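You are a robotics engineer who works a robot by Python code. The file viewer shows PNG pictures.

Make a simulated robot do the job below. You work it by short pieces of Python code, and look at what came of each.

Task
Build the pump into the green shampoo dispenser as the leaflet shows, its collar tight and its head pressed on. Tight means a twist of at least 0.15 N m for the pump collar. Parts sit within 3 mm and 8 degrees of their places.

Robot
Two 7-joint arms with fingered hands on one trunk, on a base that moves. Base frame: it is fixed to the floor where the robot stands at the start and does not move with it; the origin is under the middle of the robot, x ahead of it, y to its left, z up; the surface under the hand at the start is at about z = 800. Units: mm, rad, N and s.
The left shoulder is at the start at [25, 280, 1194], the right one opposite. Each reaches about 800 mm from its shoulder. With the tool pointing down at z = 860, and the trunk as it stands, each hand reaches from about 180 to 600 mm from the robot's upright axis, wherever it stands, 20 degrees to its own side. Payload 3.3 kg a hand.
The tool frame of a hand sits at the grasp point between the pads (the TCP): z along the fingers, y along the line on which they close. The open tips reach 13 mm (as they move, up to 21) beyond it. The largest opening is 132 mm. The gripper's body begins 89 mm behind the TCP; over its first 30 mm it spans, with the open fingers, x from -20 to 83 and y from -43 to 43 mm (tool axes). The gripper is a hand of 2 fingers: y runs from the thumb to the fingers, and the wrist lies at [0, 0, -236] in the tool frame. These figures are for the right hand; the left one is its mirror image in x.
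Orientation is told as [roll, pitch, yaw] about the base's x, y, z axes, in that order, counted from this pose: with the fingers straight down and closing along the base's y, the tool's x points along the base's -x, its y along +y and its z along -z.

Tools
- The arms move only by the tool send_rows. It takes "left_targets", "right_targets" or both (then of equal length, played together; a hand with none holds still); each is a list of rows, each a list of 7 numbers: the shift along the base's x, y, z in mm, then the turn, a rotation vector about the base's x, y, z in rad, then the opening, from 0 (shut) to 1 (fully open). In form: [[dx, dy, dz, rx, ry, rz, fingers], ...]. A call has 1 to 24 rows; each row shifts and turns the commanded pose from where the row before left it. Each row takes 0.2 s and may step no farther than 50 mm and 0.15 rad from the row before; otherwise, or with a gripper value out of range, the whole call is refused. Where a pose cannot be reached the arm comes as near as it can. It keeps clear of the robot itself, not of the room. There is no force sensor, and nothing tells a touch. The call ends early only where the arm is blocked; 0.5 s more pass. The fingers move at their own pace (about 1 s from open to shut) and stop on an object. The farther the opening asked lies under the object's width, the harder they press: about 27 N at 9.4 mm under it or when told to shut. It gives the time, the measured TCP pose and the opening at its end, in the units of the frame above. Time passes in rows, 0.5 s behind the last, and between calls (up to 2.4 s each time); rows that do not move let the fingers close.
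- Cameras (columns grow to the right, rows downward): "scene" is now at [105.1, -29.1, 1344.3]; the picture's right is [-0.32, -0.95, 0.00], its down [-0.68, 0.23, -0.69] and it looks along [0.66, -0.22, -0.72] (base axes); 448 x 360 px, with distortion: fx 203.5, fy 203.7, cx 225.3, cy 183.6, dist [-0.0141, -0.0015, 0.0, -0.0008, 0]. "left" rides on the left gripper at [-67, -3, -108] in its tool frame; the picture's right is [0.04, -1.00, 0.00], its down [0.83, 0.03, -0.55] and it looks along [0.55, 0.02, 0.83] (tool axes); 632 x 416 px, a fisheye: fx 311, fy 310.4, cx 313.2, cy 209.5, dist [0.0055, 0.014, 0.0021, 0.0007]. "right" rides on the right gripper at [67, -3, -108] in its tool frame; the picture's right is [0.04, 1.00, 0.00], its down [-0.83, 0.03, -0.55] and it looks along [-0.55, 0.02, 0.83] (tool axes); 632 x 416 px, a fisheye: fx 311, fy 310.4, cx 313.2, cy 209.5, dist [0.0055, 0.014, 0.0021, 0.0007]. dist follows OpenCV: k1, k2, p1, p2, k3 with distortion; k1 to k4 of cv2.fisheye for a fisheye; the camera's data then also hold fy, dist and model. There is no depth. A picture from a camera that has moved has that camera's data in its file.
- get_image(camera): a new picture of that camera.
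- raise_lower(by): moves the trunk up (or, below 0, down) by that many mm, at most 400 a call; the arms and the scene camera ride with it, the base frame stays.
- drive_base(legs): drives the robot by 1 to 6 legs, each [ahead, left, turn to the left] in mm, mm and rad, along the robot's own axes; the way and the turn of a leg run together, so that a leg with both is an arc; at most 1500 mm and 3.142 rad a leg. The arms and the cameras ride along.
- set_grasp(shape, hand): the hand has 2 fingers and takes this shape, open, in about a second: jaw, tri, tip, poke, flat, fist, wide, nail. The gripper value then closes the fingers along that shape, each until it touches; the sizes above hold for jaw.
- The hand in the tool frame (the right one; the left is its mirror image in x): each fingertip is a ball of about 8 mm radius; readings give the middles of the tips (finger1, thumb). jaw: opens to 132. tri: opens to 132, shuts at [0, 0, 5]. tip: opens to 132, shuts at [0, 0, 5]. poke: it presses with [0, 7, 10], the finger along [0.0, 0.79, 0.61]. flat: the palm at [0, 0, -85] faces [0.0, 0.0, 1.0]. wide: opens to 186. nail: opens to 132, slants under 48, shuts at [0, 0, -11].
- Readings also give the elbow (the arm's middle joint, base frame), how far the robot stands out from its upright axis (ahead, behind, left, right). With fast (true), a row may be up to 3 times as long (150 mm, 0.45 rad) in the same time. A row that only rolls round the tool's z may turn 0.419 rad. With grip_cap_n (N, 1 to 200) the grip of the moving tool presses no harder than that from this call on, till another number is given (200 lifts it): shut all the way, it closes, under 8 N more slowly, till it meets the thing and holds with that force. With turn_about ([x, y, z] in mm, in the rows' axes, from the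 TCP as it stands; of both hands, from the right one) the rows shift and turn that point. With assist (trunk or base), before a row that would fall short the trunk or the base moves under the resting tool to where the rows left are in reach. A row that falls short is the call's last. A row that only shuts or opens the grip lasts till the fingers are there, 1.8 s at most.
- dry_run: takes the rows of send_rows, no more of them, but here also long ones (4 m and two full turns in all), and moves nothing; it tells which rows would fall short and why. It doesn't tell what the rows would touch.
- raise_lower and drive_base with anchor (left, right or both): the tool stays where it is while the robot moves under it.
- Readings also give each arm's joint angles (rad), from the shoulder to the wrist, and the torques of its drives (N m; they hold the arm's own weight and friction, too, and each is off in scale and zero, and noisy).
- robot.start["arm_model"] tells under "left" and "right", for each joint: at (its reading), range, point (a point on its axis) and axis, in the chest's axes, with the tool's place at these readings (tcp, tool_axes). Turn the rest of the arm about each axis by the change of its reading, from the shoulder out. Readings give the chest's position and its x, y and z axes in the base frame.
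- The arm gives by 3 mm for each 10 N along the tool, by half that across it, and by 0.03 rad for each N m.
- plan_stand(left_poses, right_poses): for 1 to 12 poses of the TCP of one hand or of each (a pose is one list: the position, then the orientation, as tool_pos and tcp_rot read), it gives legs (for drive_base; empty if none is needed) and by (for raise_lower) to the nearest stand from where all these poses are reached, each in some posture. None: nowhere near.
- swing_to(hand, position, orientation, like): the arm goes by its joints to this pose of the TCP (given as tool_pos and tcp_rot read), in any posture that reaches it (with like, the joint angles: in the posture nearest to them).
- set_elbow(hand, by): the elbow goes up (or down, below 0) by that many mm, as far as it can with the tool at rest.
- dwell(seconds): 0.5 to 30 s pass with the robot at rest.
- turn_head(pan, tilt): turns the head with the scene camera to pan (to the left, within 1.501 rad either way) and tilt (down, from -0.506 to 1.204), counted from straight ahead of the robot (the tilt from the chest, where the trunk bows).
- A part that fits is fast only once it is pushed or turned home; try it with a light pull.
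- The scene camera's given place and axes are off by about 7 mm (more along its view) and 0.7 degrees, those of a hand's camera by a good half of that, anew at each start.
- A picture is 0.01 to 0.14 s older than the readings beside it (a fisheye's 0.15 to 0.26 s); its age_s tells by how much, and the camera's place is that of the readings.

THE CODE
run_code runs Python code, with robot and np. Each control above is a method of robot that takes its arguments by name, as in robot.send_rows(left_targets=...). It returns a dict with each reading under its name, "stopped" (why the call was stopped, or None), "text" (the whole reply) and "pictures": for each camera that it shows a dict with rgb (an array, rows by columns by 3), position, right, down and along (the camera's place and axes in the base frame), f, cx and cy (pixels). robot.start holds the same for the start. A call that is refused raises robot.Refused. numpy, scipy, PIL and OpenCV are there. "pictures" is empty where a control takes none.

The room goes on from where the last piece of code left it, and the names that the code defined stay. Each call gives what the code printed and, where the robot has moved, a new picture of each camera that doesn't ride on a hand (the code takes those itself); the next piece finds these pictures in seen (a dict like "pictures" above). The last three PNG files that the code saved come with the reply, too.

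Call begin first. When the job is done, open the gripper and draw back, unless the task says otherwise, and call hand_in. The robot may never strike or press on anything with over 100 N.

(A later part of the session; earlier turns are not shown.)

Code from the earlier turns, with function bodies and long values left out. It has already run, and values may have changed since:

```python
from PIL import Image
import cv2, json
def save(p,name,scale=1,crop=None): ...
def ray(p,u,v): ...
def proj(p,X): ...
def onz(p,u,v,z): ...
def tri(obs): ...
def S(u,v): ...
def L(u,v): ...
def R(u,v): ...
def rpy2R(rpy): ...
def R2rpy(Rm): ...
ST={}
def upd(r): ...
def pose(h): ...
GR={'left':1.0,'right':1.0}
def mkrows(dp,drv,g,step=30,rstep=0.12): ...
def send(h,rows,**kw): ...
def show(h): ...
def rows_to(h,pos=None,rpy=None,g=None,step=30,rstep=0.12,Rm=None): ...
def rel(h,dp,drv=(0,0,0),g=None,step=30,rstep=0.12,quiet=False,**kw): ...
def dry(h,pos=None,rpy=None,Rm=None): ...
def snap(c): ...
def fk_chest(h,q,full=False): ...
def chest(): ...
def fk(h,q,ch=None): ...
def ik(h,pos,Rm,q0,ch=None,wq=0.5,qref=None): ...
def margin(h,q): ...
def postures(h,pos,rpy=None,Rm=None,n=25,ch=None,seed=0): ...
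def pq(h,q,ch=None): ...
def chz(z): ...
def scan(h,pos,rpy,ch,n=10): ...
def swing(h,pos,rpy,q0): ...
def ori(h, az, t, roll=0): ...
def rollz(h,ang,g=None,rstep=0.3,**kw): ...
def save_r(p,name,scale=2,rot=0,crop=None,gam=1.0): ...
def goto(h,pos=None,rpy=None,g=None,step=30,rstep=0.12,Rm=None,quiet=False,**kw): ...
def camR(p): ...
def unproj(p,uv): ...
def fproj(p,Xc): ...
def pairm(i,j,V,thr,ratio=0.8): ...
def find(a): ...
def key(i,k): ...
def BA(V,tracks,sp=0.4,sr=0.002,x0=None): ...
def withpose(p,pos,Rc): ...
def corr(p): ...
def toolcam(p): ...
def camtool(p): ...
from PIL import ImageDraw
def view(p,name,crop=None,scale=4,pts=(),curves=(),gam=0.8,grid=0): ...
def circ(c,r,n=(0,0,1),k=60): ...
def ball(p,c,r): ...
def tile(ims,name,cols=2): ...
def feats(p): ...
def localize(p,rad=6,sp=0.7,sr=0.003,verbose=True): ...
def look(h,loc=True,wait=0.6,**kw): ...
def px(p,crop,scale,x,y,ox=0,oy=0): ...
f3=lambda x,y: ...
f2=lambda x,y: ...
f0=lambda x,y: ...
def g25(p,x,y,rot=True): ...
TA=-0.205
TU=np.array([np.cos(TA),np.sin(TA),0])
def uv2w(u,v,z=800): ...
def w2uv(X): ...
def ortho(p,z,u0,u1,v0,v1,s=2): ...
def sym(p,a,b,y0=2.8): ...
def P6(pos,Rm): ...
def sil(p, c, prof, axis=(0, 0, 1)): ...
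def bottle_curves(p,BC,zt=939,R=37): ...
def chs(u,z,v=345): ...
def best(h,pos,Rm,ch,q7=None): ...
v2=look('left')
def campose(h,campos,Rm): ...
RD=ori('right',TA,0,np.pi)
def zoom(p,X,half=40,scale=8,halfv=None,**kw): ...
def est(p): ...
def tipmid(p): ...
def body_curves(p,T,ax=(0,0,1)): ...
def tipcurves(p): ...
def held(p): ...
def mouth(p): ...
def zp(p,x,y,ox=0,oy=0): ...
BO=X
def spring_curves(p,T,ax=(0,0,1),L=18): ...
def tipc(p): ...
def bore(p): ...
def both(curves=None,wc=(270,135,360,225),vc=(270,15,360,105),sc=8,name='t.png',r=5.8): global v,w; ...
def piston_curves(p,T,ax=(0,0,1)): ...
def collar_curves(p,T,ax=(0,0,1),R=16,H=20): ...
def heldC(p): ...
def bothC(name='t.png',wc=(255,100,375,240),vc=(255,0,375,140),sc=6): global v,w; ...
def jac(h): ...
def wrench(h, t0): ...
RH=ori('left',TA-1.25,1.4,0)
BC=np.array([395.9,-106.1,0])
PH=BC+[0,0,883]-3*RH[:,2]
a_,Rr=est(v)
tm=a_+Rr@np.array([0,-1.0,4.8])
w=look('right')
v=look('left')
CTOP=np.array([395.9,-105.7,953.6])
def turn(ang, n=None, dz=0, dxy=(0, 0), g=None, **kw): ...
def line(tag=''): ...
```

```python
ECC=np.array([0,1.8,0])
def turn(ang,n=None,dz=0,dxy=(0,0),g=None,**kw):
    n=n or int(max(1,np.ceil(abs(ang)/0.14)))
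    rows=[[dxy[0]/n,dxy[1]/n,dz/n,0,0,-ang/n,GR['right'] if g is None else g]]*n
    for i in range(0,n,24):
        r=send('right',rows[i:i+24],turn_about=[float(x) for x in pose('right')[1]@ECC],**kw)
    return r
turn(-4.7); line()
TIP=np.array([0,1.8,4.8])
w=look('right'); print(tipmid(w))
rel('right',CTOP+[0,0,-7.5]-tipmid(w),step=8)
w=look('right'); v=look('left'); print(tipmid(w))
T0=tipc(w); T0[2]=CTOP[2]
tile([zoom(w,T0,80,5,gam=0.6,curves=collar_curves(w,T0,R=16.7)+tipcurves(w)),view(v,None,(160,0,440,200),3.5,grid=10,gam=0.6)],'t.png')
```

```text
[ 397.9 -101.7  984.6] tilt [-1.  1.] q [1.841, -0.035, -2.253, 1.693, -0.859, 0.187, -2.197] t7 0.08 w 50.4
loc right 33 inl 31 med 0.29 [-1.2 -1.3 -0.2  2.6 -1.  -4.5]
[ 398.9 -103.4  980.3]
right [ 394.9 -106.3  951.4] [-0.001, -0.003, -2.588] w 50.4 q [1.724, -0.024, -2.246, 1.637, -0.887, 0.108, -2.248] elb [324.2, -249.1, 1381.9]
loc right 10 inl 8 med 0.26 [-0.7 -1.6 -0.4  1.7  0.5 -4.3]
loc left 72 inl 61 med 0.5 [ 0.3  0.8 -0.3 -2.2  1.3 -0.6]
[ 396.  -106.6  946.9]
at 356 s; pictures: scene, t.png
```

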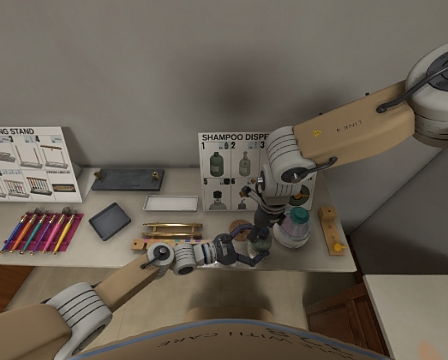

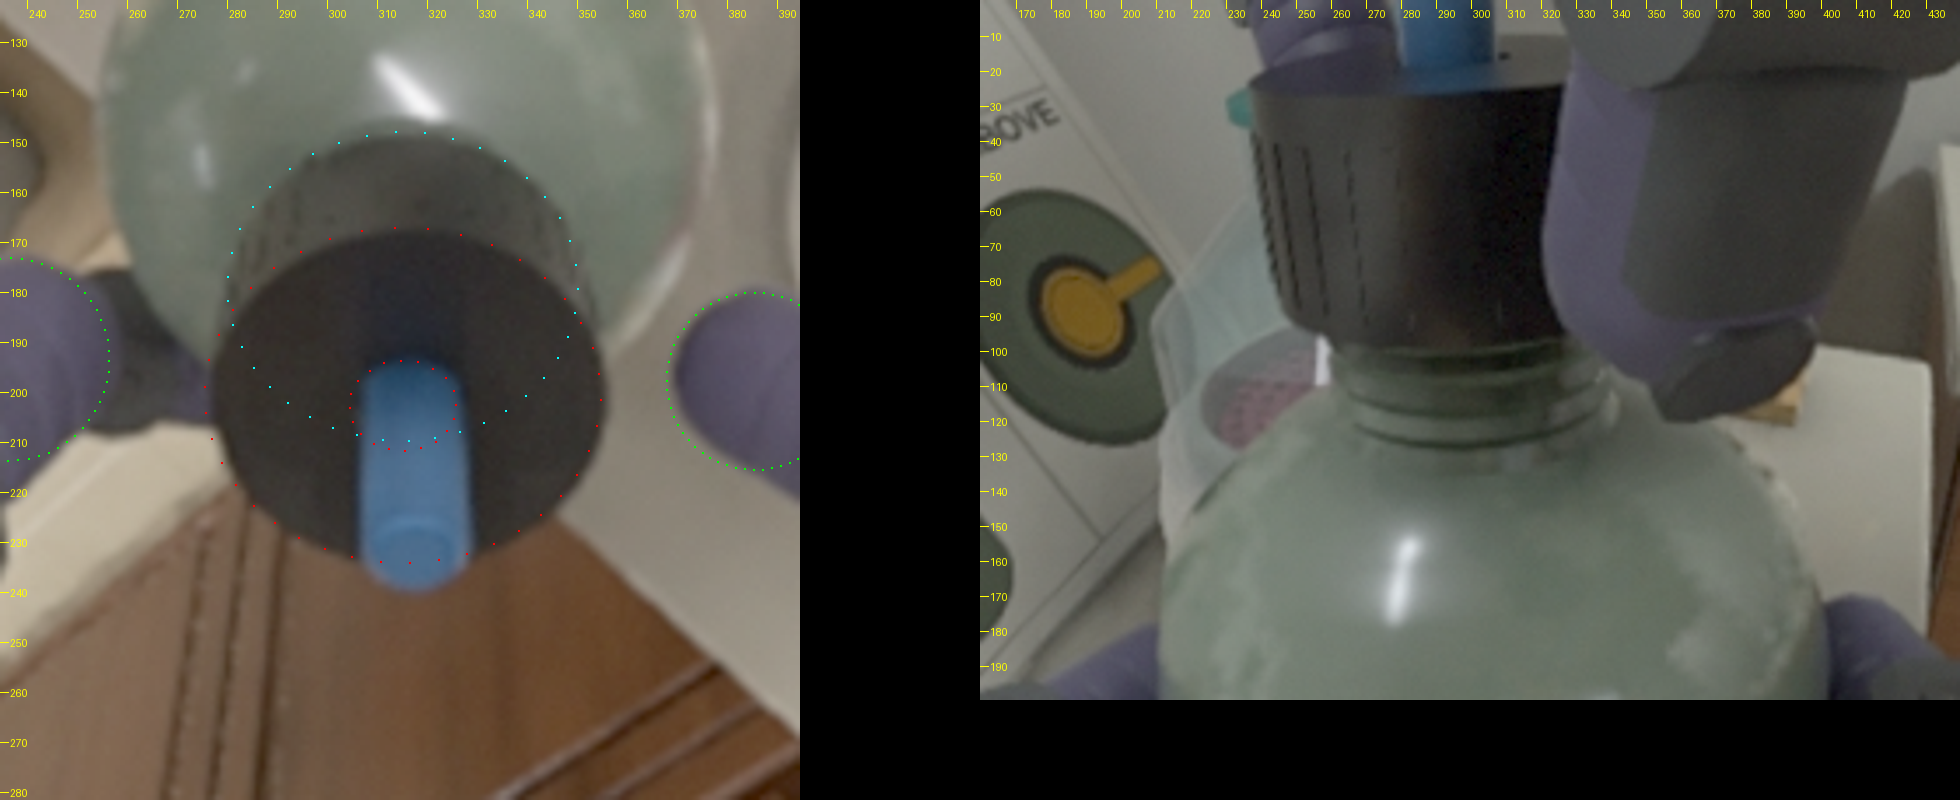

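```python
def tq(n=4):
    a=[];b=[]
    for _ in range(n):
        upd(robot.dwell(seconds=0.5)); a.append(ST['right_joint torques']); b.append(ST['left_joint torques'])
    return np.mean(a,0),np.mean(b,0),np.std(a,0)
a0,b0,sd=tq(8); print('idle',np.round(a0*100),np.round(b0*100),np.round(sd*100))
rel('right',[0,0,0],g=0,grip_cap_n=7); print(ST['right_fingertips'])
rel('right',[0,0,-1.0],quiet=True)
ims=[view(look('left',loc=False),None,(200,0,400,150),3,grid=10,gam=0.6)]
for k in range(5):
    turn(0.9,dz=-0.9*3/6.283); a,b,_=tq(2); line(k); print('   t7',round(a[6]-a0[6],3),'left',np.round((b-b0)*100),ST['right_fingertips'])
    ims.append(view(look('left',loc=False),None,(200,0,400,150),3,grid=10,gam=0.6))
    if abs(a[6]-a0[6])>0.15: break
tile(ims,'t.png',3)
```

```text
idle [1412.   90.  400. -100.    4.   -5.    5.] [ 786. -243.  300.  490.  -48.   96.   -8.] [25. 24. 14. 30.  4.  4.  3.]
right [ 395.  -106.2  951.7] [-0.001, -0.001, -2.588] w 29.5 q [1.724, -0.024, -2.246, 1.639, -0.887, 0.106, -2.248] elb [324.2, -249.1, 1381.9]
[[-0.1, 23.7, 4.7], [-0.4, -21.5, 5.3]]
0 [ 396.1 -105.5  948.8] tilt [-3.  0.] q [1.623, 0.035, -2.089, 1.595, -1.054, 0.037, -1.433] t7 0.15 w 28.7
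   t7 0.076 left [ -3. -38.  -7.  16. -10.   8.  -0.] [[-0.1, 23.7, 4.7], [0.5, -20.8, 5.8]]
1 [ 398.1 -106.4  949.2] tilt [-3.  1.] q [1.527, 0.079, -1.936, 1.559, -1.201, -0.042, -0.62] t7 0.07 w 28.7
   t7 0.016 left [-34. -47. -32.  11. -27.   7.   1.] [[-0.6, 23.4, 5.3], [0.5, -20.8, 5.8]]
2 [ 396.4 -107.6  950.8] tilt [-3.  1.] q [1.484, 0.094, -1.876, 1.541, -1.253, -0.079, 0.253] t7 0.13 w 28.7
   t7 0.061 left [-38. -40. -24.  12. -27.   5.  -0.] [[-0.6, 23.4, 5.3], [0.5, -20.8, 5.8]]
3 [ 396.5 -108.2  947.3] tilt [-9.  2.] q [1.471, 0.103, -1.848, 1.543, -1.283, -0.089, 1.148] t7 0.09 w 28.6
   t7 0.021 left [-21.  -2. -14.   6. -16.   7.  -1.] [[-0.6, 23.4, 5.3], [-0.7, -21.1, 4.9]]
4 [ 394.7 -107.6  948. ] tilt [1. 1.] q [1.508, 0.098, -1.906, 1.58, -1.227, -0.072, 2.089] t7 0.11 w 28.6
   t7 0.046 left [-79. -13. -30.  24. -21.   3.  -2.] [[-0.6, 23.4, 5.3], [0.1, -20.9, 5.2]]
at 379 s; pictures: scene, t.png
```

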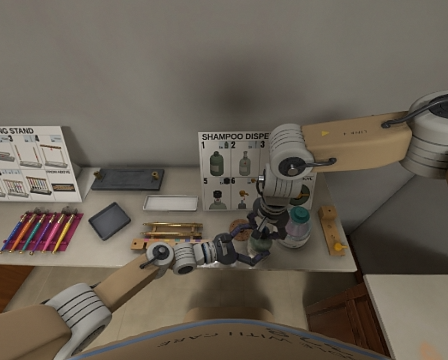

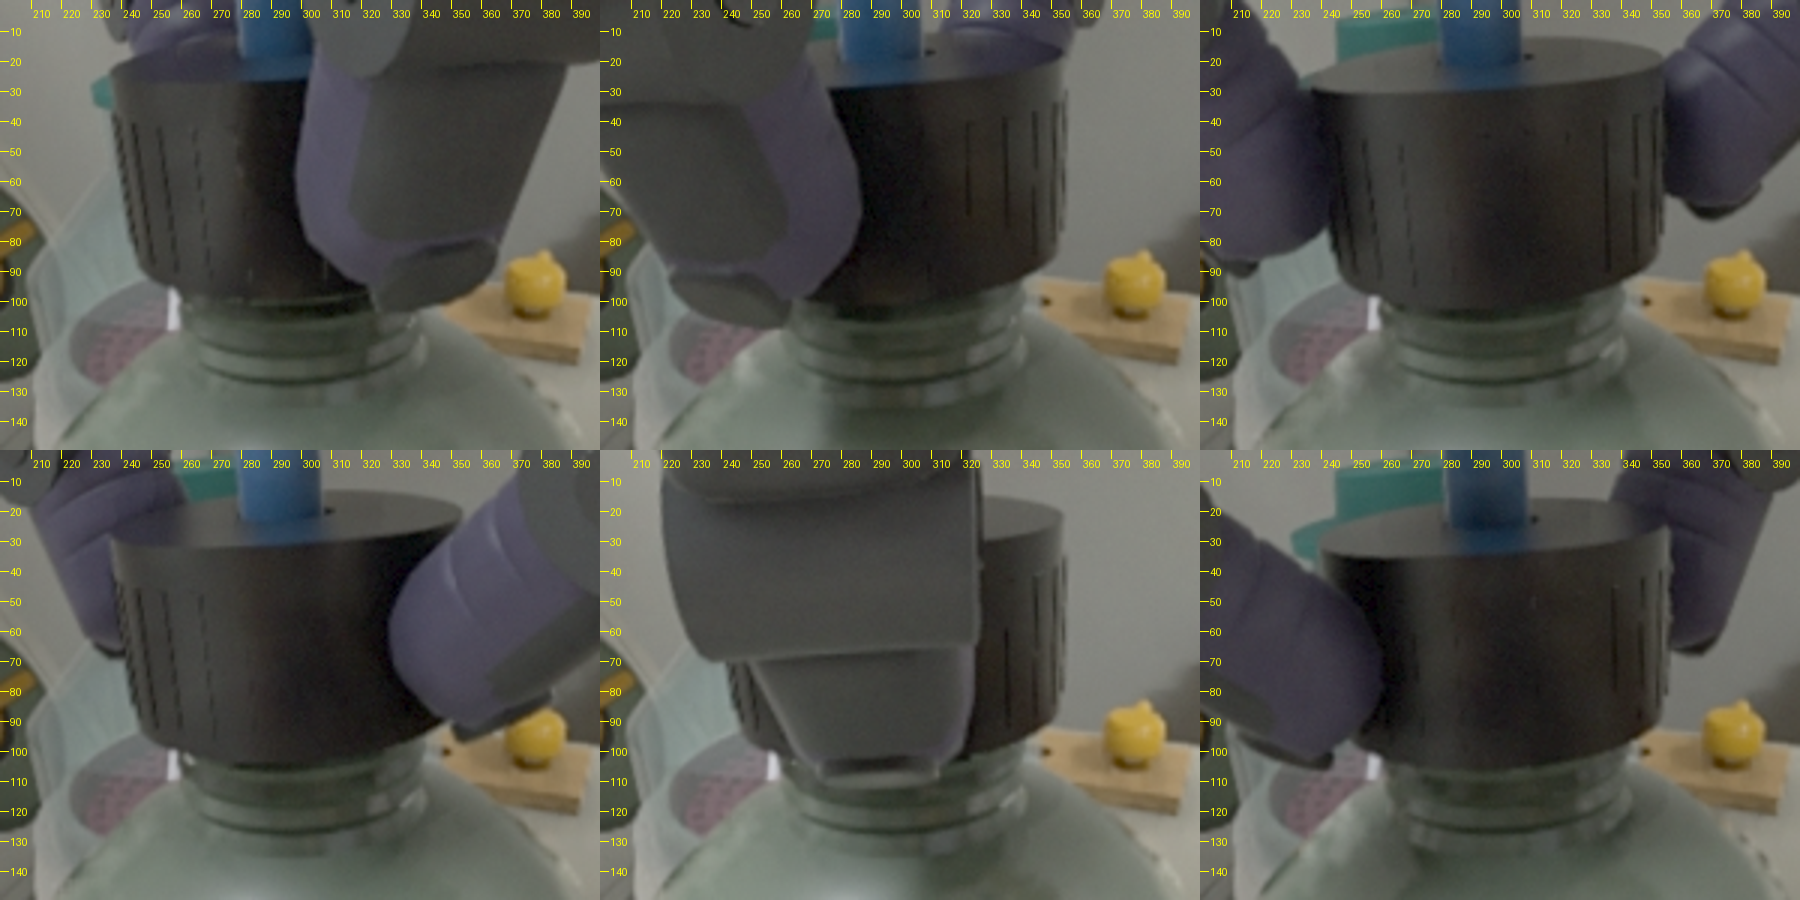

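```python
TOT=4.5
def rewind(ang):
    send('right',[[0,0,0,0,0,0,g] for g in (0.27,0.32,0.38,0.38)])
    turn(-ang)
    w=look('right',verbose=False); d=CTOP-tipmid(w); print('centre err',d)
    d[2]=np.clip(d[2]-7.5-TOT*3/6.283,-1.5,1.5); rel('right',d*0.7,quiet=True)
def stroke(cap,n=5,da=0.9,lim=0.13):
    global TOT
    rel('right',[0,0,0],g=0,grip_cap_n=cap,quiet=True)
    ims=[]
    for k in range(n):
        turn(da,dz=-da*3/6.283); TOT+=da; a,b,_=tq(3); line(k); print('   TOT',round(TOT,2),'t7',round(a[6]-a0[6],3),'left',np.round((b-b0)*100))
        ims.append(view(look('left',loc=False),None,(200,0,400,150),3,grid=10,gam=0.6))
        if abs(a[6]-a0[6])>lim: return ims,True
    return ims,False
rewind(4.5); ims1,st=stroke(7)
ims2=[]
if not st: rewind(4.5); ims2,st=stroke(7)
tile([ims1[1],ims1[-1]]+ims2[1:],'t.png',3)
```

```text
centre err [ 0.2  0.3 11.4]
0 [ 396.6 -104.7  946.6] tilt [ 2. -4.] q [1.639, 0.019, -2.121, 1.6, -1.026, 0.044, -1.419] t7 0.11 w 29.5
   TOT 5.4 t7 0.055 left [-33. -87. -55.  15. -23.  -6.  -4.]
1 [ 396.7 -105.9  946.9] tilt [-7. -4.] q [1.538, 0.066, -1.963, 1.553, -1.18, -0.026, -0.602] t7 -0.03 w 29.5
   TOT 6.3 t7 0.025 left [-53. -84. -54.  23. -30.  -1.  -4.]
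2 [ 396.  -106.3  945.4] tilt [-4. -1.] q [1.485, 0.093, -1.885, 1.546, -1.248, -0.082, 0.269] t7 0.15 w 30.9
   TOT 7.2 t7 0.065 left [-88. -96. -87.   2. -52.  -9.  -8.]
3 [ 395.8 -108.1  944.8] tilt [-3.  6.] q [1.473, 0.106, -1.864, 1.553, -1.258, -0.094, 1.159] t7 0.1 w 31.4
   TOT 8.1 t7 0.098 left [-124.   -2.  -88.  -25.  -56.  -17.   -5.]
4 [ 394.2 -106.3  944.1] tilt [0. 4.] q [1.457, 0.105, -1.854, 1.548, -1.269, -0.11, 2.054] t7 0.1 w 31.0
   TOT 9.0 t7 0.041 left [-21.  25.  -5. -36.   6. -21.  -1.]
centre err [ 2.   0.5 13.9]
0 [ 397.  -104.   944.7] tilt [-5. -1.] q [1.616, 0.026, -2.1, 1.578, -1.045, 0.04, -1.436] t7 0.08 w 28.8
   TOT 9.9 t7 0.028 left [-14. -50. -17.   7.  -7.  -3.   2.]
1 [ 398.7 -105.6  944.3] tilt [-5.  0.] q [1.518, 0.073, -1.943, 1.538, -1.194, -0.04, -0.623] t7 0.09 w 28.4
   TOT 10.8 t7 0.028 left [-47. -62. -42.   4. -18.  -6.   0.]
2 [ 397.8 -107.6  943.3] tilt [-6.  2.] q [1.477, 0.094, -1.869, 1.529, -1.26, -0.08, 0.248] t7 0.02 w 28.4
   TOT 11.7 t7 0.005 left [-99. -87. -89.   1. -51. -13.  -2.]
3 [ 397.4 -108.4  943.3] tilt [-5.  2.] q [1.473, 0.096, -1.878, 1.534, -1.25, -0.086, 1.147] t7 0.11 w 28.3
   TOT 12.6 t7 0.015 left [-114. -101. -105.    1.  -67.   -8.    1.]
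4 [ 396.2 -107.3  942.3] tilt [-3.  3.] q [1.461, 0.101, -1.857, 1.539, -1.267, -0.099, 2.051] t7 0.05 w 28.6
   TOT 13.5 t7 0.011 left [-44. -57. -46.  11. -22.  -7.  -1.]
at 441 s; pictures: scene, t.png
```

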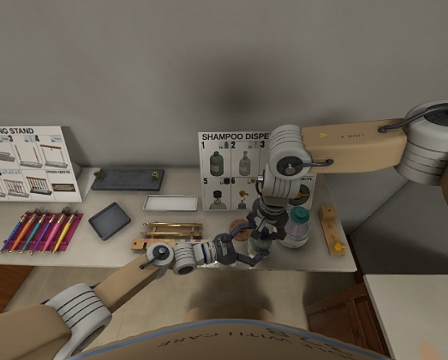

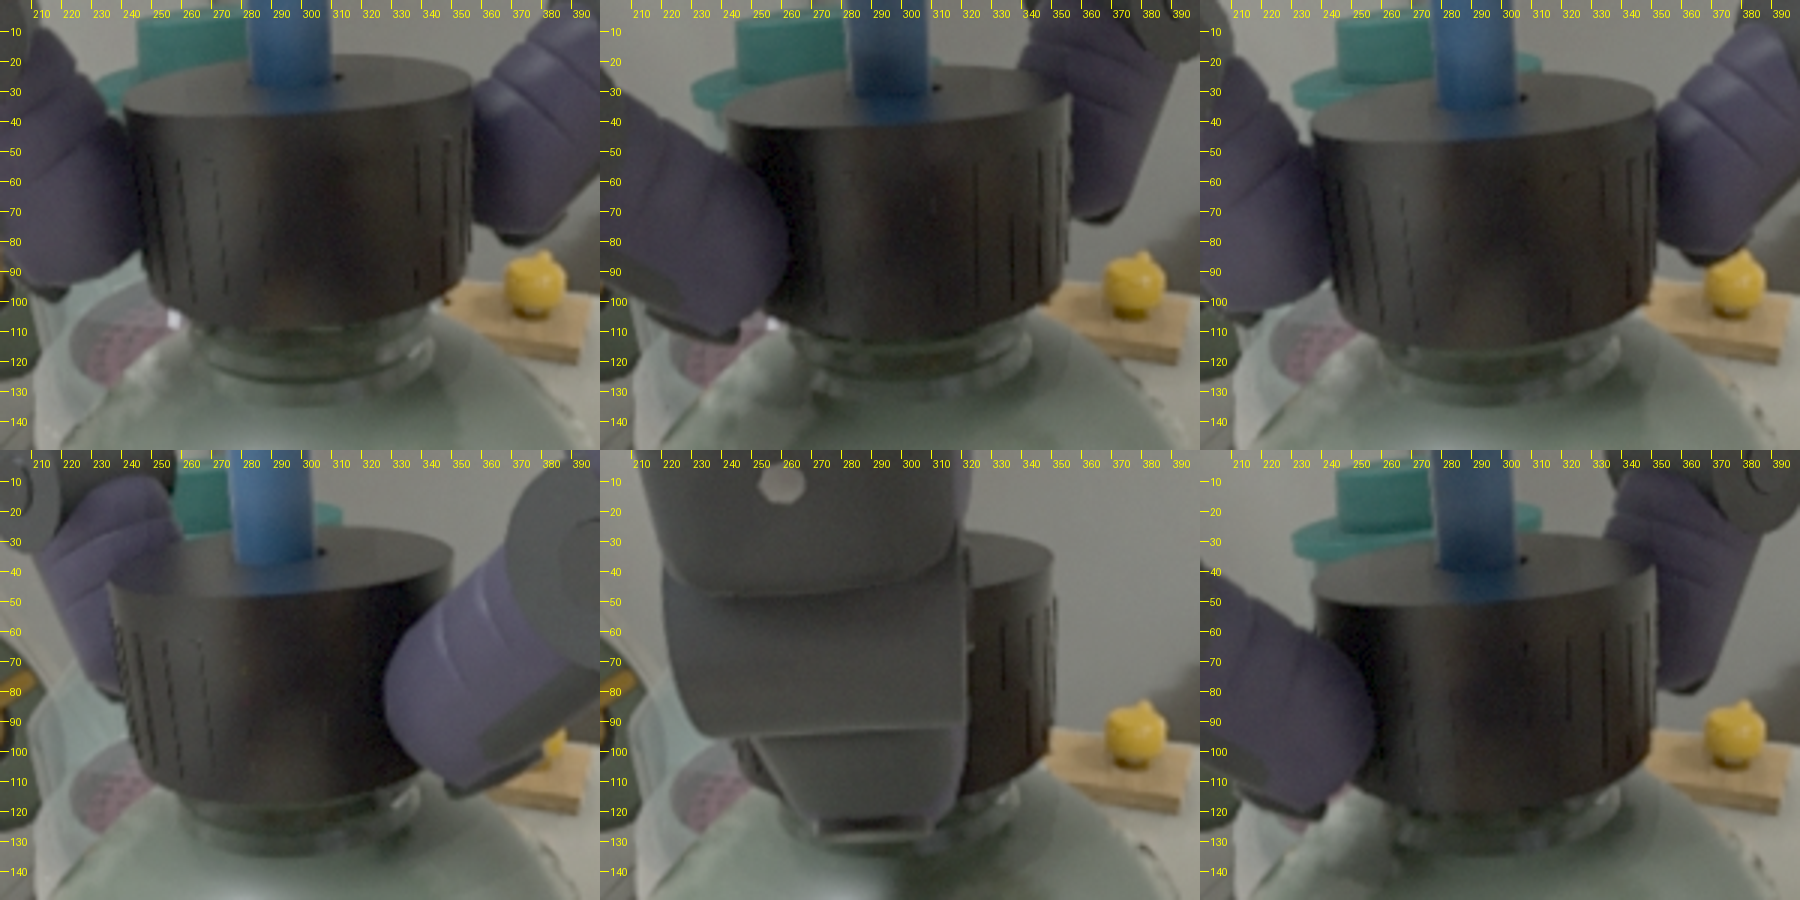

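```python
rewind(4.5); ims1,st=stroke(12,n=10,da=0.45,lim=0.14)
tile(ims1[-6:],'t.png',3)
```

```text
centre err [-1.7  0.3 16.4]
0 [ 394.9 -104.3  942.7] tilt [-1. -5.] q [1.637, 0.005, -2.152, 1.592, -0.993, 0.049, -1.852] t7 0.01 w 29.4
   TOT 13.95 t7 0.005 left [ -3. -16.  -1.   1.   3.  -5.   2.]
1 [ 396.1 -104.2  942.6] tilt [-3. -5.] q [1.587, 0.03, -2.073, 1.567, -1.075, 0.012, -1.447] t7 0.04 w 29.4
   TOT 14.4 t7 0.025 left [ -2. -23.  -6.   6.   0.  -3.   1.]
2 [ 396.9 -106.3  939.7] tilt [-1. -5.] q [1.538, 0.054, -1.995, 1.548, -1.15, -0.031, -1.037] t7 0.1 w 29.4
   TOT 14.85 t7 -0.002 left [-11. -26.  -8.   6.  -5.  -2.   1.]
3 [ 397.5 -106.8  939.5] tilt [-2. -6.] q [1.489, 0.073, -1.918, 1.527, -1.22, -0.073, -0.628] t7 0.17 w 29.7
   TOT 15.3 t7 0.038 left [-12. -42. -17.   6.  -8.  -2.   2.]
4 [ 397.5 -106.1  940.2] tilt [-7. -0.] q [1.44, 0.093, -1.841, 1.506, -1.283, -0.11, -0.223] t7 0.21 w 29.7
   TOT 15.75 t7 0.091 left [ 13. -60. -17.  -0.  -5.   2.   2.]
5 [ 398.4 -104.5  942. ] tilt [-3.  2.] q [1.463, 0.089, -1.874, 1.522, -1.25, -0.096, 0.246] t7 0.25 w 29.5
   TOT 16.2 t7 0.195 left [  7. 169.  75. -77.  60. -33.   8.]
at 473 s; pictures: scene, t.png
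```

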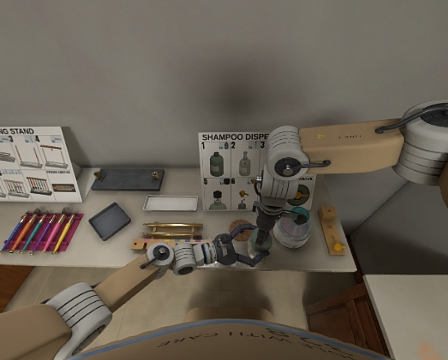

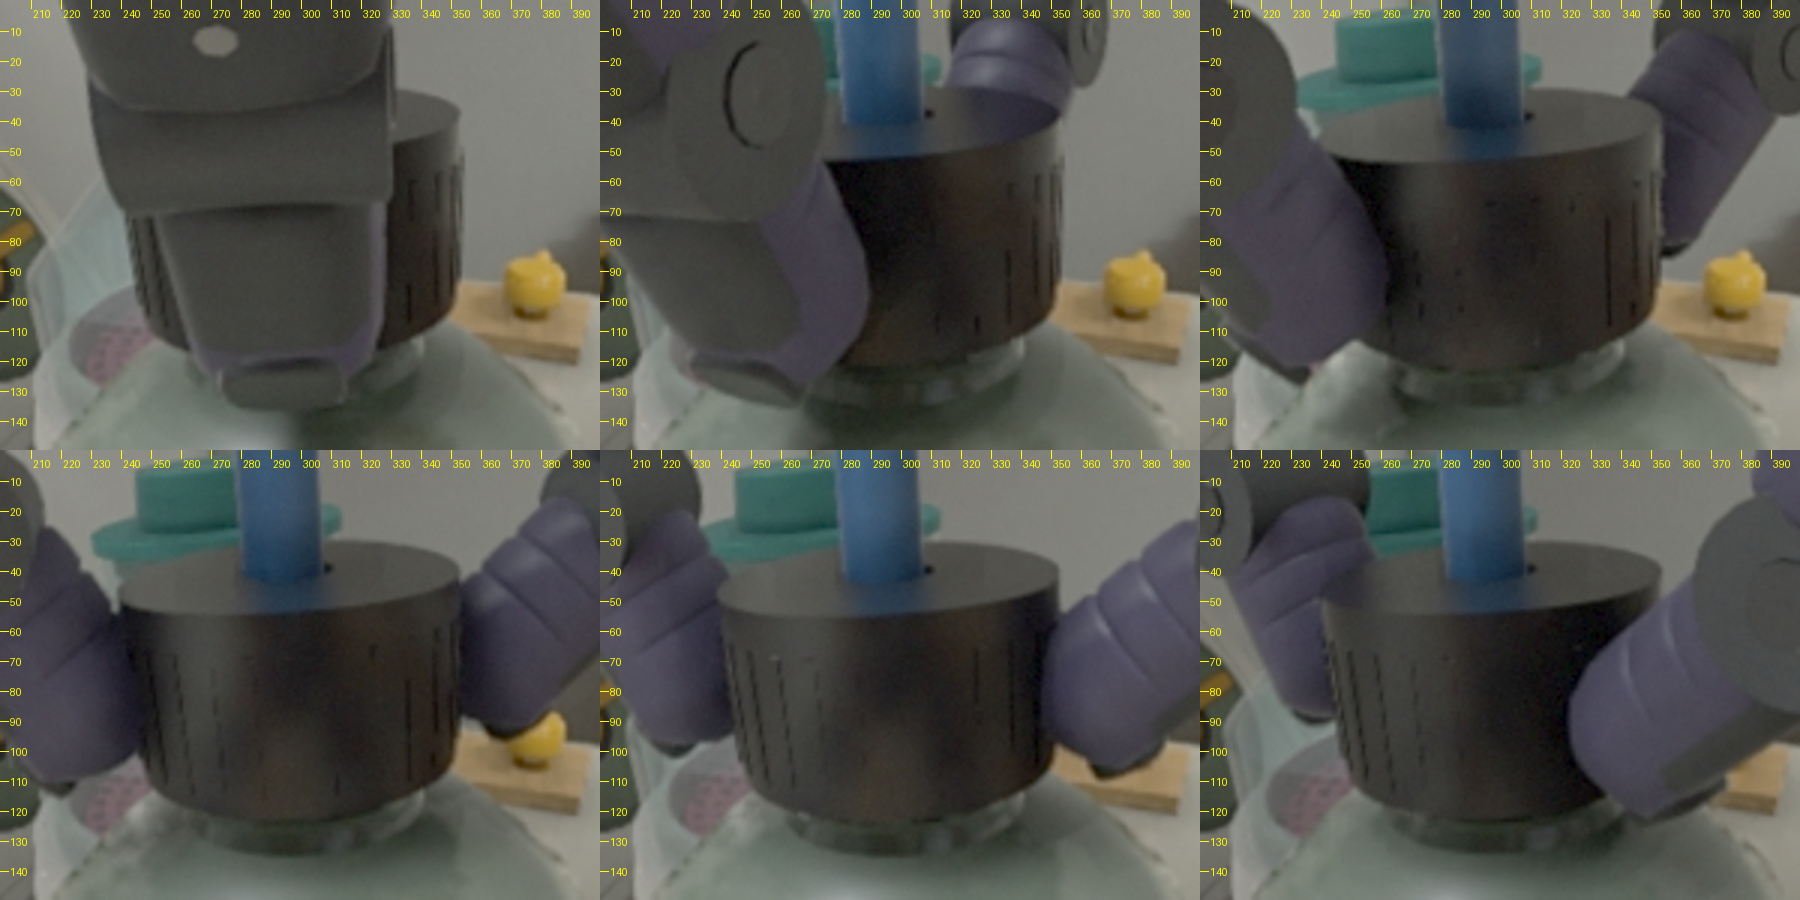

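```python
a,b,_=tq(8); print('now',round(a[6]-a0[6],3),np.round((b-b0)*100))
rel('right',[0,0,0],g=0,grip_cap_n=24); print(ST['right_fingertips'])
a,b,_=tq(6); print('firm',round(a[6]-a0[6],3),np.round((b-b0)*100))
va=look('left',loc=False); wa=look('right',loc=False)
for k in range(8):
    turn(0.07); TOT+=0.07; a,b,_=tq(6); print(k,round(TOT,2),'q7',ST['right_joint angles'][6],'t7',round(a[6]-a0[6],3),'left',np.round((b-b0)*100),ST['right_fingertips'],ST['right_gripper_width'])
    if a[6]-a0[6]>0.30: break
vb=look('left',loc=False); wb=look('right',loc=False)
tile([view(x,None,(170,0,430,350),2.5,grid=20,gam=0.6) for x in (va,vb)]+[view(x,None,(230,110,400,280),3.8,grid=20,gam=0.6) for x in (wa,wb)],'t.png',2)
```

```text
now 0.219 [  0. 173.  76. -84.  65. -34.   8.]
right [ 398.4 -104.4  941.8] [0.004, 0.0, 0.988] w 28.8 q [1.463, 0.089, -1.874, 1.522, -1.25, -0.096, 0.246] elb [316.8, -274.3, 1312.0]
[[-0.4, 22.0, 3.2], [0.6, -19.2, 3.3]]
firm 0.236 [ -6. 195.  83. -96.  67. -37.   9.]
0 16.27 q7 0.314 t7 0.328 left [   4.  213.  105. -101.   78.  -32.   15.] [[-0.4, 22.0, 3.2], [0.6, -19.2, 3.3]] 28.7
at 487 s; pictures: scene, t.png
```

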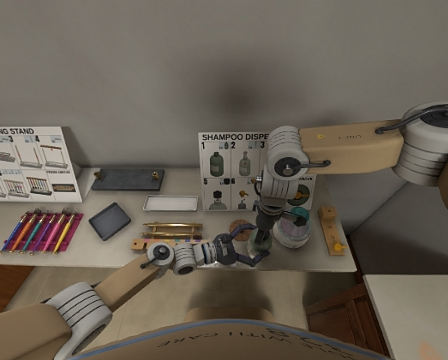

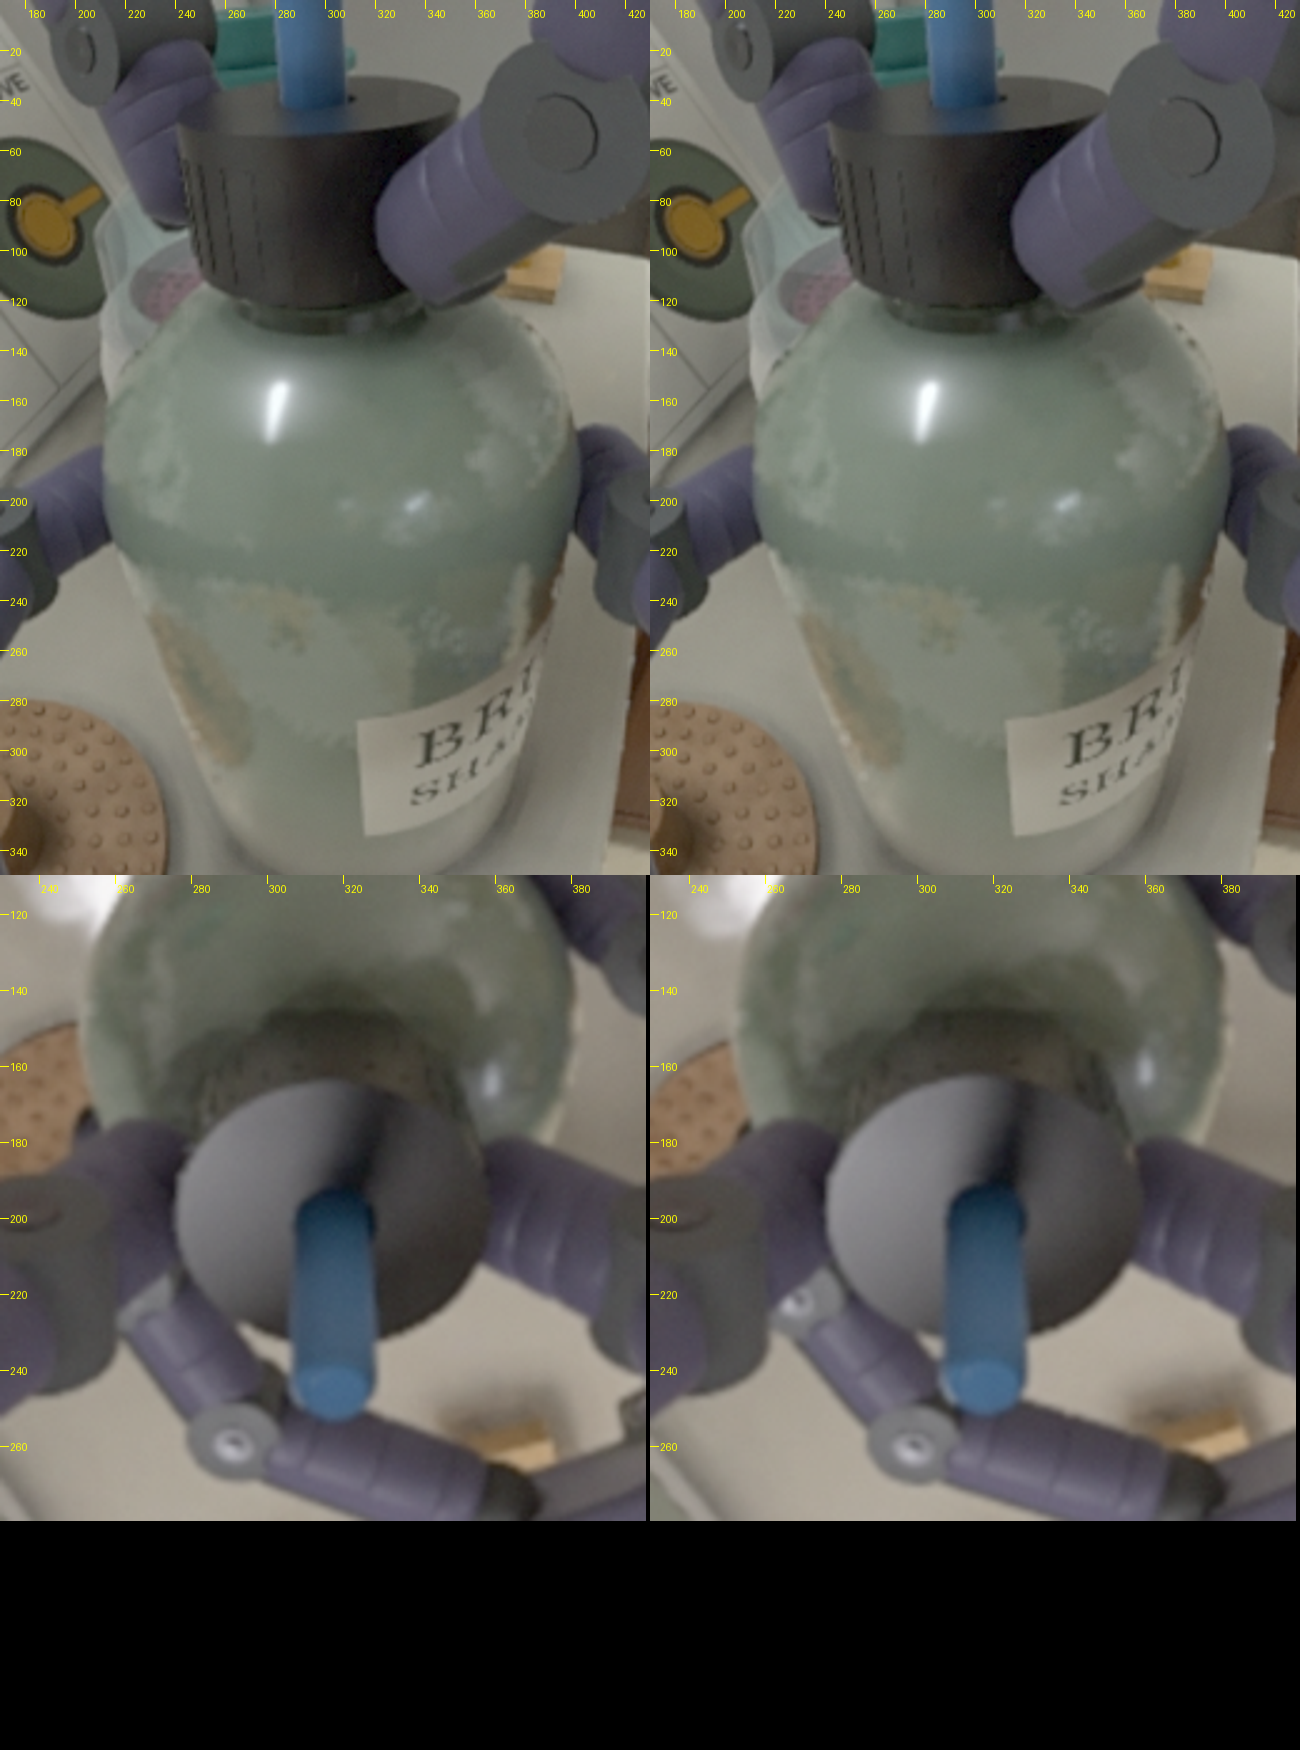

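```python
a1_,b1_,_=tq(6)
send('right',[[0,0,0,0,0,0,g] for g in (0.2,0.25,0.3,0.34,0.38,0.38)],grip_cap_n=6)
a2_,b2_,_=tq(8); print('held',round(a1_[6],3),'free',round(a2_[6],3),'twist',round(a1_[6]-a2_[6],3))
J=jac('left'); dt=b1_-b2_; print('left wrench',np.linalg.lstsq(J.T,dt,rcond=None)[0]*np.array([1,1,1,100,100,100]))
rel('right',[0,0,50],step=12)
turn(1.2); line()
w=look('right'); v=look('left')
CT2=np.array([395.9,-105.7,946.])
tile([zoom(w,CT2,55,6,gam=0.6,curves=collar_curves(w,CT2,R=16.7)),view(v,None,(200,0,400,150),4.5,grid=10,gam=0.6,curves=collar_curves(v,CT2,R=16.7))],'t.png')
```

```text
held 0.347 free 0.07 twist 0.277
left wrench [  3.4   2.5   0.1 -18.2  16.9  -0.8]
right [ 398.  -108.3  990.8] [0.0, 0.002, 0.913] w 50.5 q [1.639, 0.099, -1.908, 1.649, -1.237, 0.037, 0.433] elb [320.2, -280.7, 1364.2]
 [ 395.  -107.1  989.9] tilt [ 1. -2.] q [1.641, 0.101, -1.915, 1.663, -1.227, 0.031, 1.648] t7 0.11 w 50.5
loc right 75 inl 66 med 0.31 [ 0.8  0.1  0.8 -0.5  0.1  0.3]
loc left 77 inl 62 med 0.66 [ 0.4  0.4 -0.2 -1.1  1.5 -1.3]
at 501 s; pictures: scene, t.png
```

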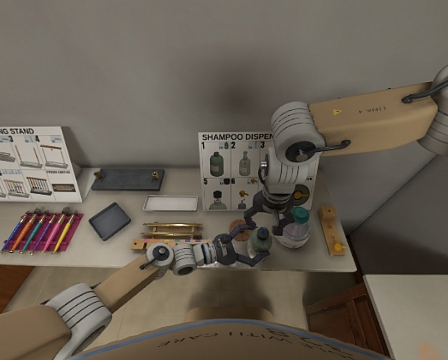

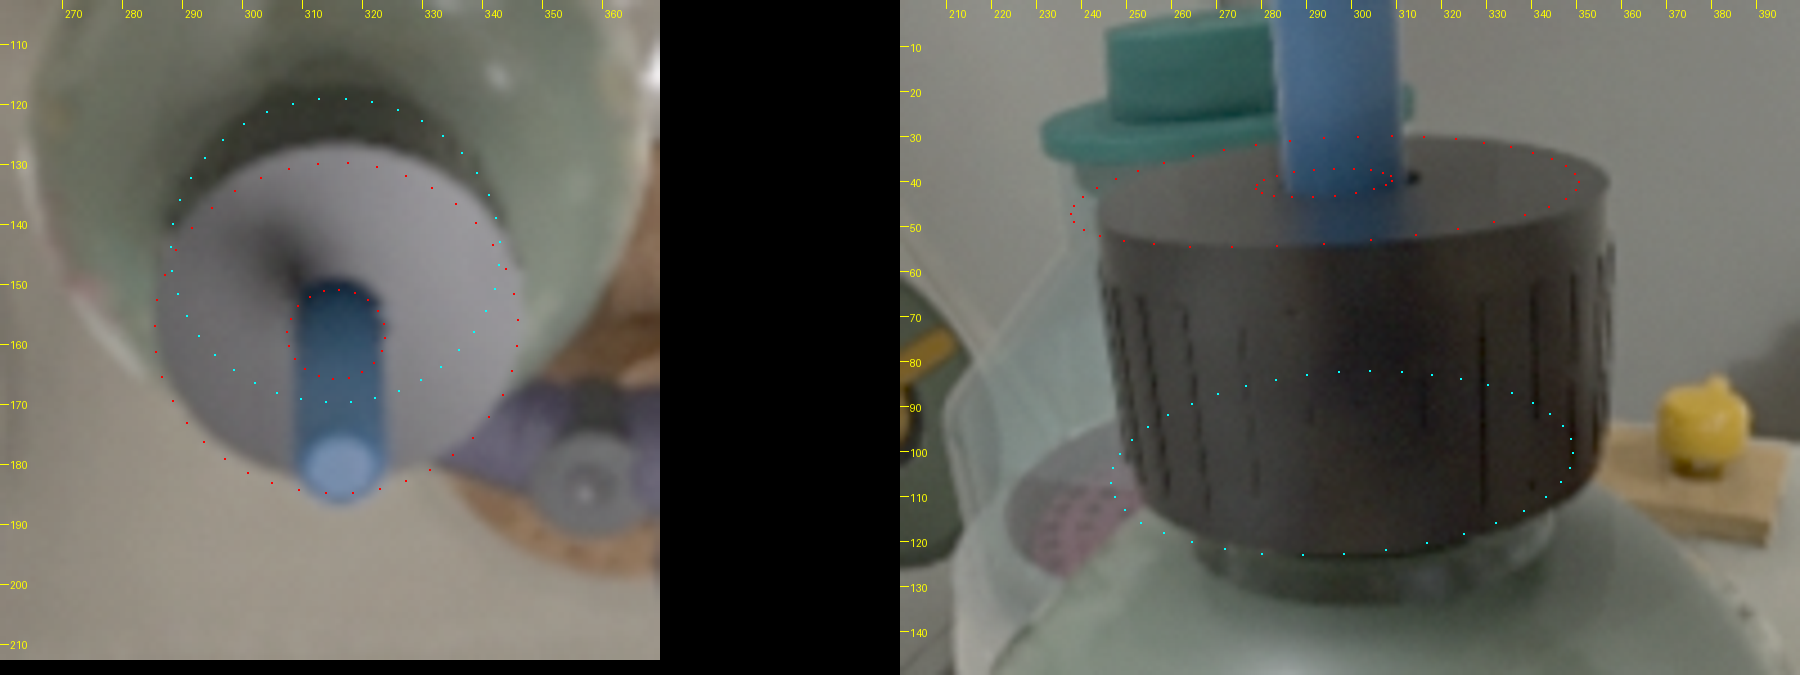

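```python
def unwrap(p,C,R=37,a0_=-120,a1_=120,s=5,ref=TA+np.pi):
    an=np.radians(np.arange(a0_,a1_,1/s))+ref; zs=np.arange(875,812,-0.2)
    A,Z=np.meshgrid(an,zs); X=np.stack([C[0]+R*np.cos(A),C[1]+R*np.sin(A),Z],-1); m=proj(p,X).astype(np.float32)
    im=cv2.remap(np.asarray(p['rgb']).astype(np.uint8),m[...,0],m[...,1],cv2.INTER_CUBIC)
    vis=((p['position'][0]-X[...,0])*np.cos(A)+(p['position'][1]-X[...,1])*np.sin(A))>0
    im=Image.fromarray((((im*vis[...,None])/255.)**0.7*255).astype(np.uint8)); d=ImageDraw.Draw(im)
    for a in range(a0_,a1_,10): d.line([((a-a0_)*s,0),((a-a0_)*s,12)],fill='yellow'); d.text(((a-a0_)*s+2,12),str(a),fill='yellow')
    return im
BC=np.array([394.8,-105.7,0])
Rf=ori('right',TA+0.35,0.45,np.pi)
pf=uv2w(30,300,1010)
dry('right',pf,Rm=Rf)
rel('right',[0,0,20]); goto('right',pf,Rm=Rf)
wf=look('right')
tile([unwrap(v2,[395.8,-106.2]),unwrap(v,BC),unwrap(wf,BC)],'t.png',1); view(wf,'r.png',scale=2,curves=bottle_curves(wf,BC))
```

```text
every row is in reach
right fingertips at the last pose, as now bent (base frame): [[356.0, -90.0, 1005.0], [365.0, -155.0, 1006.0]]
right [ 394.8 -108.1 1009.1] [0.001, -0.002, -0.288] w 50.5 q [1.703, 0.106, -1.923, 1.707, -1.216, 0.079, 1.681] elb [315.9, -284.0, 1384.3]
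right [ 359.8 -121.3 1010.5] [-0.005, -0.447, 0.152] w 50.5 q [1.717, 0.14, -2.061, 2.332, -1.229, -0.648, 1.803] elb [314.6, -294.5, 1384.6]
loc right 185 inl 169 med 0.35 [-0.3 -0.3  0.3  0.4 -0.7 -1.2]
at 504 s; pictures: scene, t.png, r.png
```

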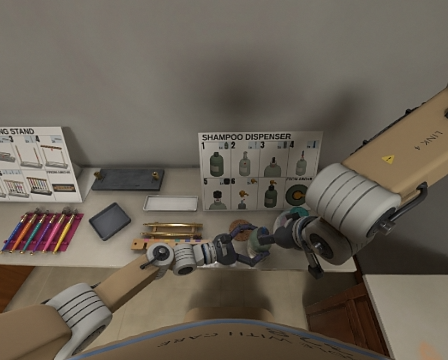

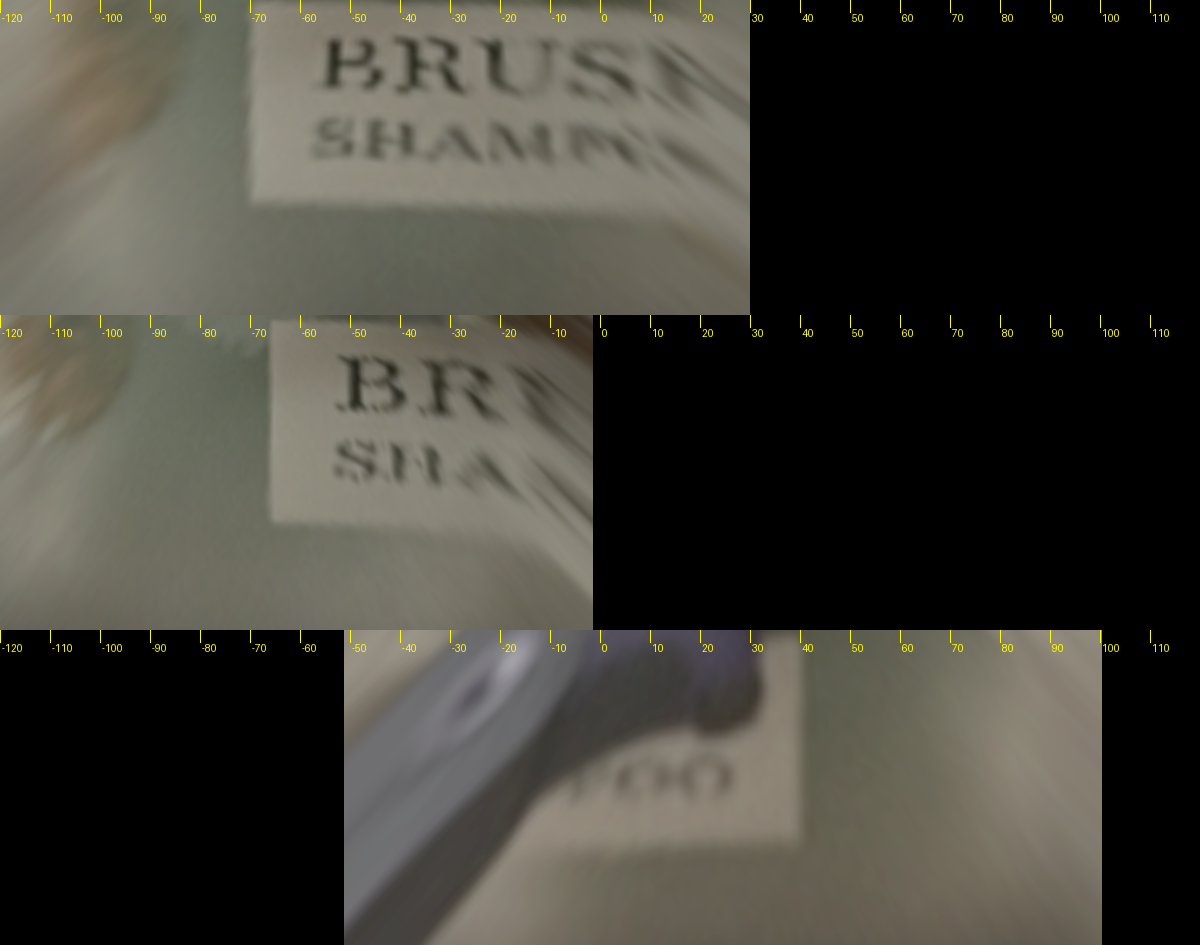

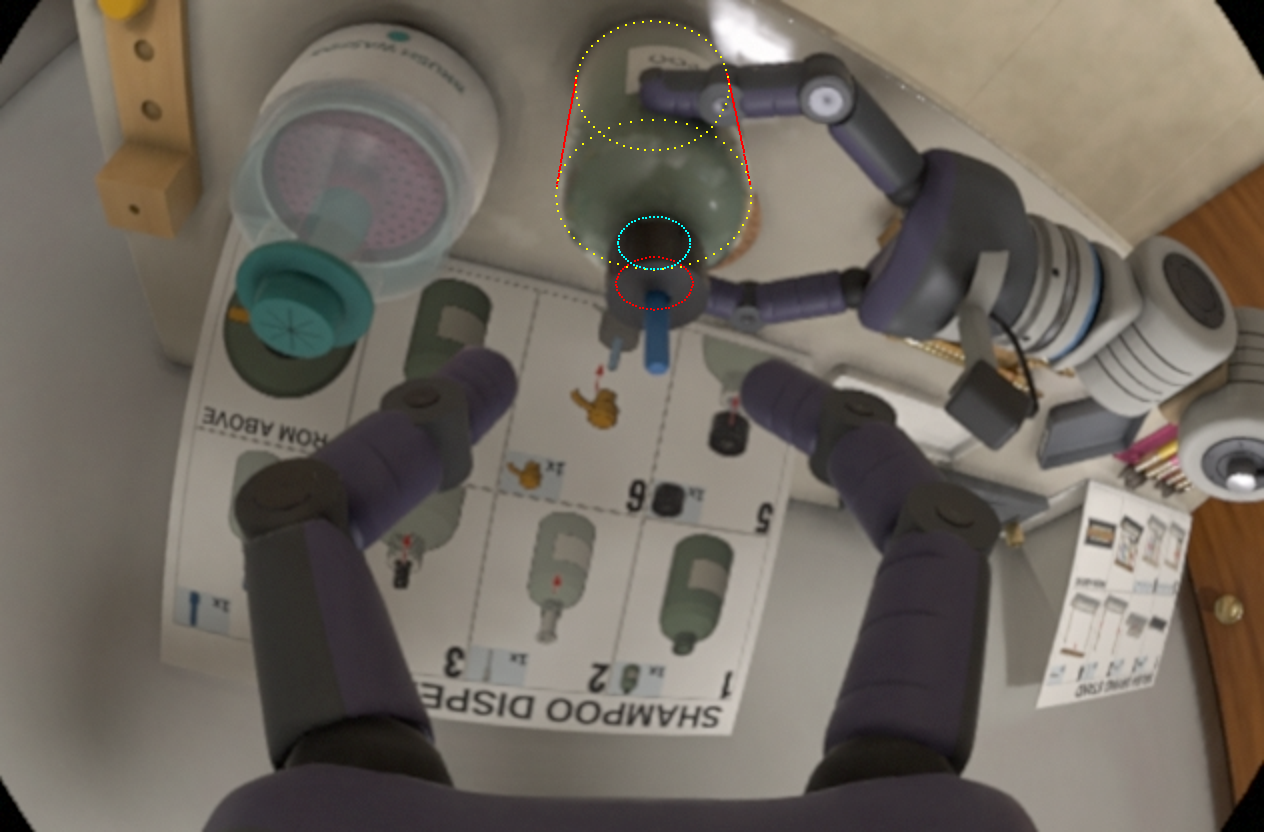

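```python
SPAZ=TA-np.pi/2-np.radians(13)
goto('right',uv2w(50,230,1030),Rm=RD)
send('left',[[0,0,0,0,0,0,g] for g in (0.5,0.55,0.6,0.7,0.85,1.0)])
p,Rm=pose('left'); rel('left',-45*Rm[:,2]+[0,0,10],step=15)
azv=TA-1.2; RV=ori('left',azv,1.55,0); dirv=np.array([np.cos(azv),np.sin(azv),0])
PV=campose('left',BC-150*dirv+[0,0,1008],RV)
goto('left',PV,Rm=RV,step=15)
v=look('left')
HT=np.array([345.2,-368.4,829.3])
goto('right',HT+[0,0,190],Rm=RD)
goto('right',HT+[0,0,50]-30*TU,Rm=ori('right',TA,0.35,np.pi),g=0.4)
wa=look('right')
tile([zoom(wa,HT+[0,-10,-8],65,6,halfv=50,curves=[circ(HT,12)]),view(v,None,(240,0,400,200),4,grid=10,gam=0.6,curves=collar_curves(v,BC+[0,0,946],R=16.7),pts=[BC+[0,0,974]])],'t.png')
```

```text
right [ 363.5 -194.7 1031.9] [-0.001, 0.002, -0.206] w 50.5 q [1.803, 0.412, -1.969, 1.993, -1.208, 0.07, 1.559] elb [282.1, -364.6, 1405.0]
left [389.7 -59.8 904.3] [-0.027, -1.397, -1.428] w 132.0 q [0.161, 0.169, -0.627, 1.164, -0.691, 0.264, 1.518] elb [217.9, 345.7, 1074.5]
left [391.7 -61.8 938.2] [0.194, -1.554, -1.6] w 132.0 q [0.112, 0.154, -0.59, 1.192, -0.674, 0.393, 1.487] elb [201.1, 343.1, 1069.5]
loc left 157 inl 140 med 0.4 [ 0.5 -0.4 -1.2 -0.3 -0.5  1.3]
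right [ 345.1 -367.5 1018.4] [0.001, 0.002, -0.201] w 50.5 q [1.897, 0.881, -2.182, 1.909, -1.168, 0.077, 0.981] elb [182.2, -469.1, 1402.1]
right [ 315.6 -362.3  878.9] [0.002, -0.352, -0.208] w 52.8 q [1.3, 1.073, -2.164, 2.014, -0.518, -0.684, 0.644] elb [128.0, -492.0, 1295.4]
loc right 47 inl 45 med 0.27 [-0.1 -0.9  0.5  1.3 -0.6  0.5]
at 516 s; pictures: scene, t.png
```

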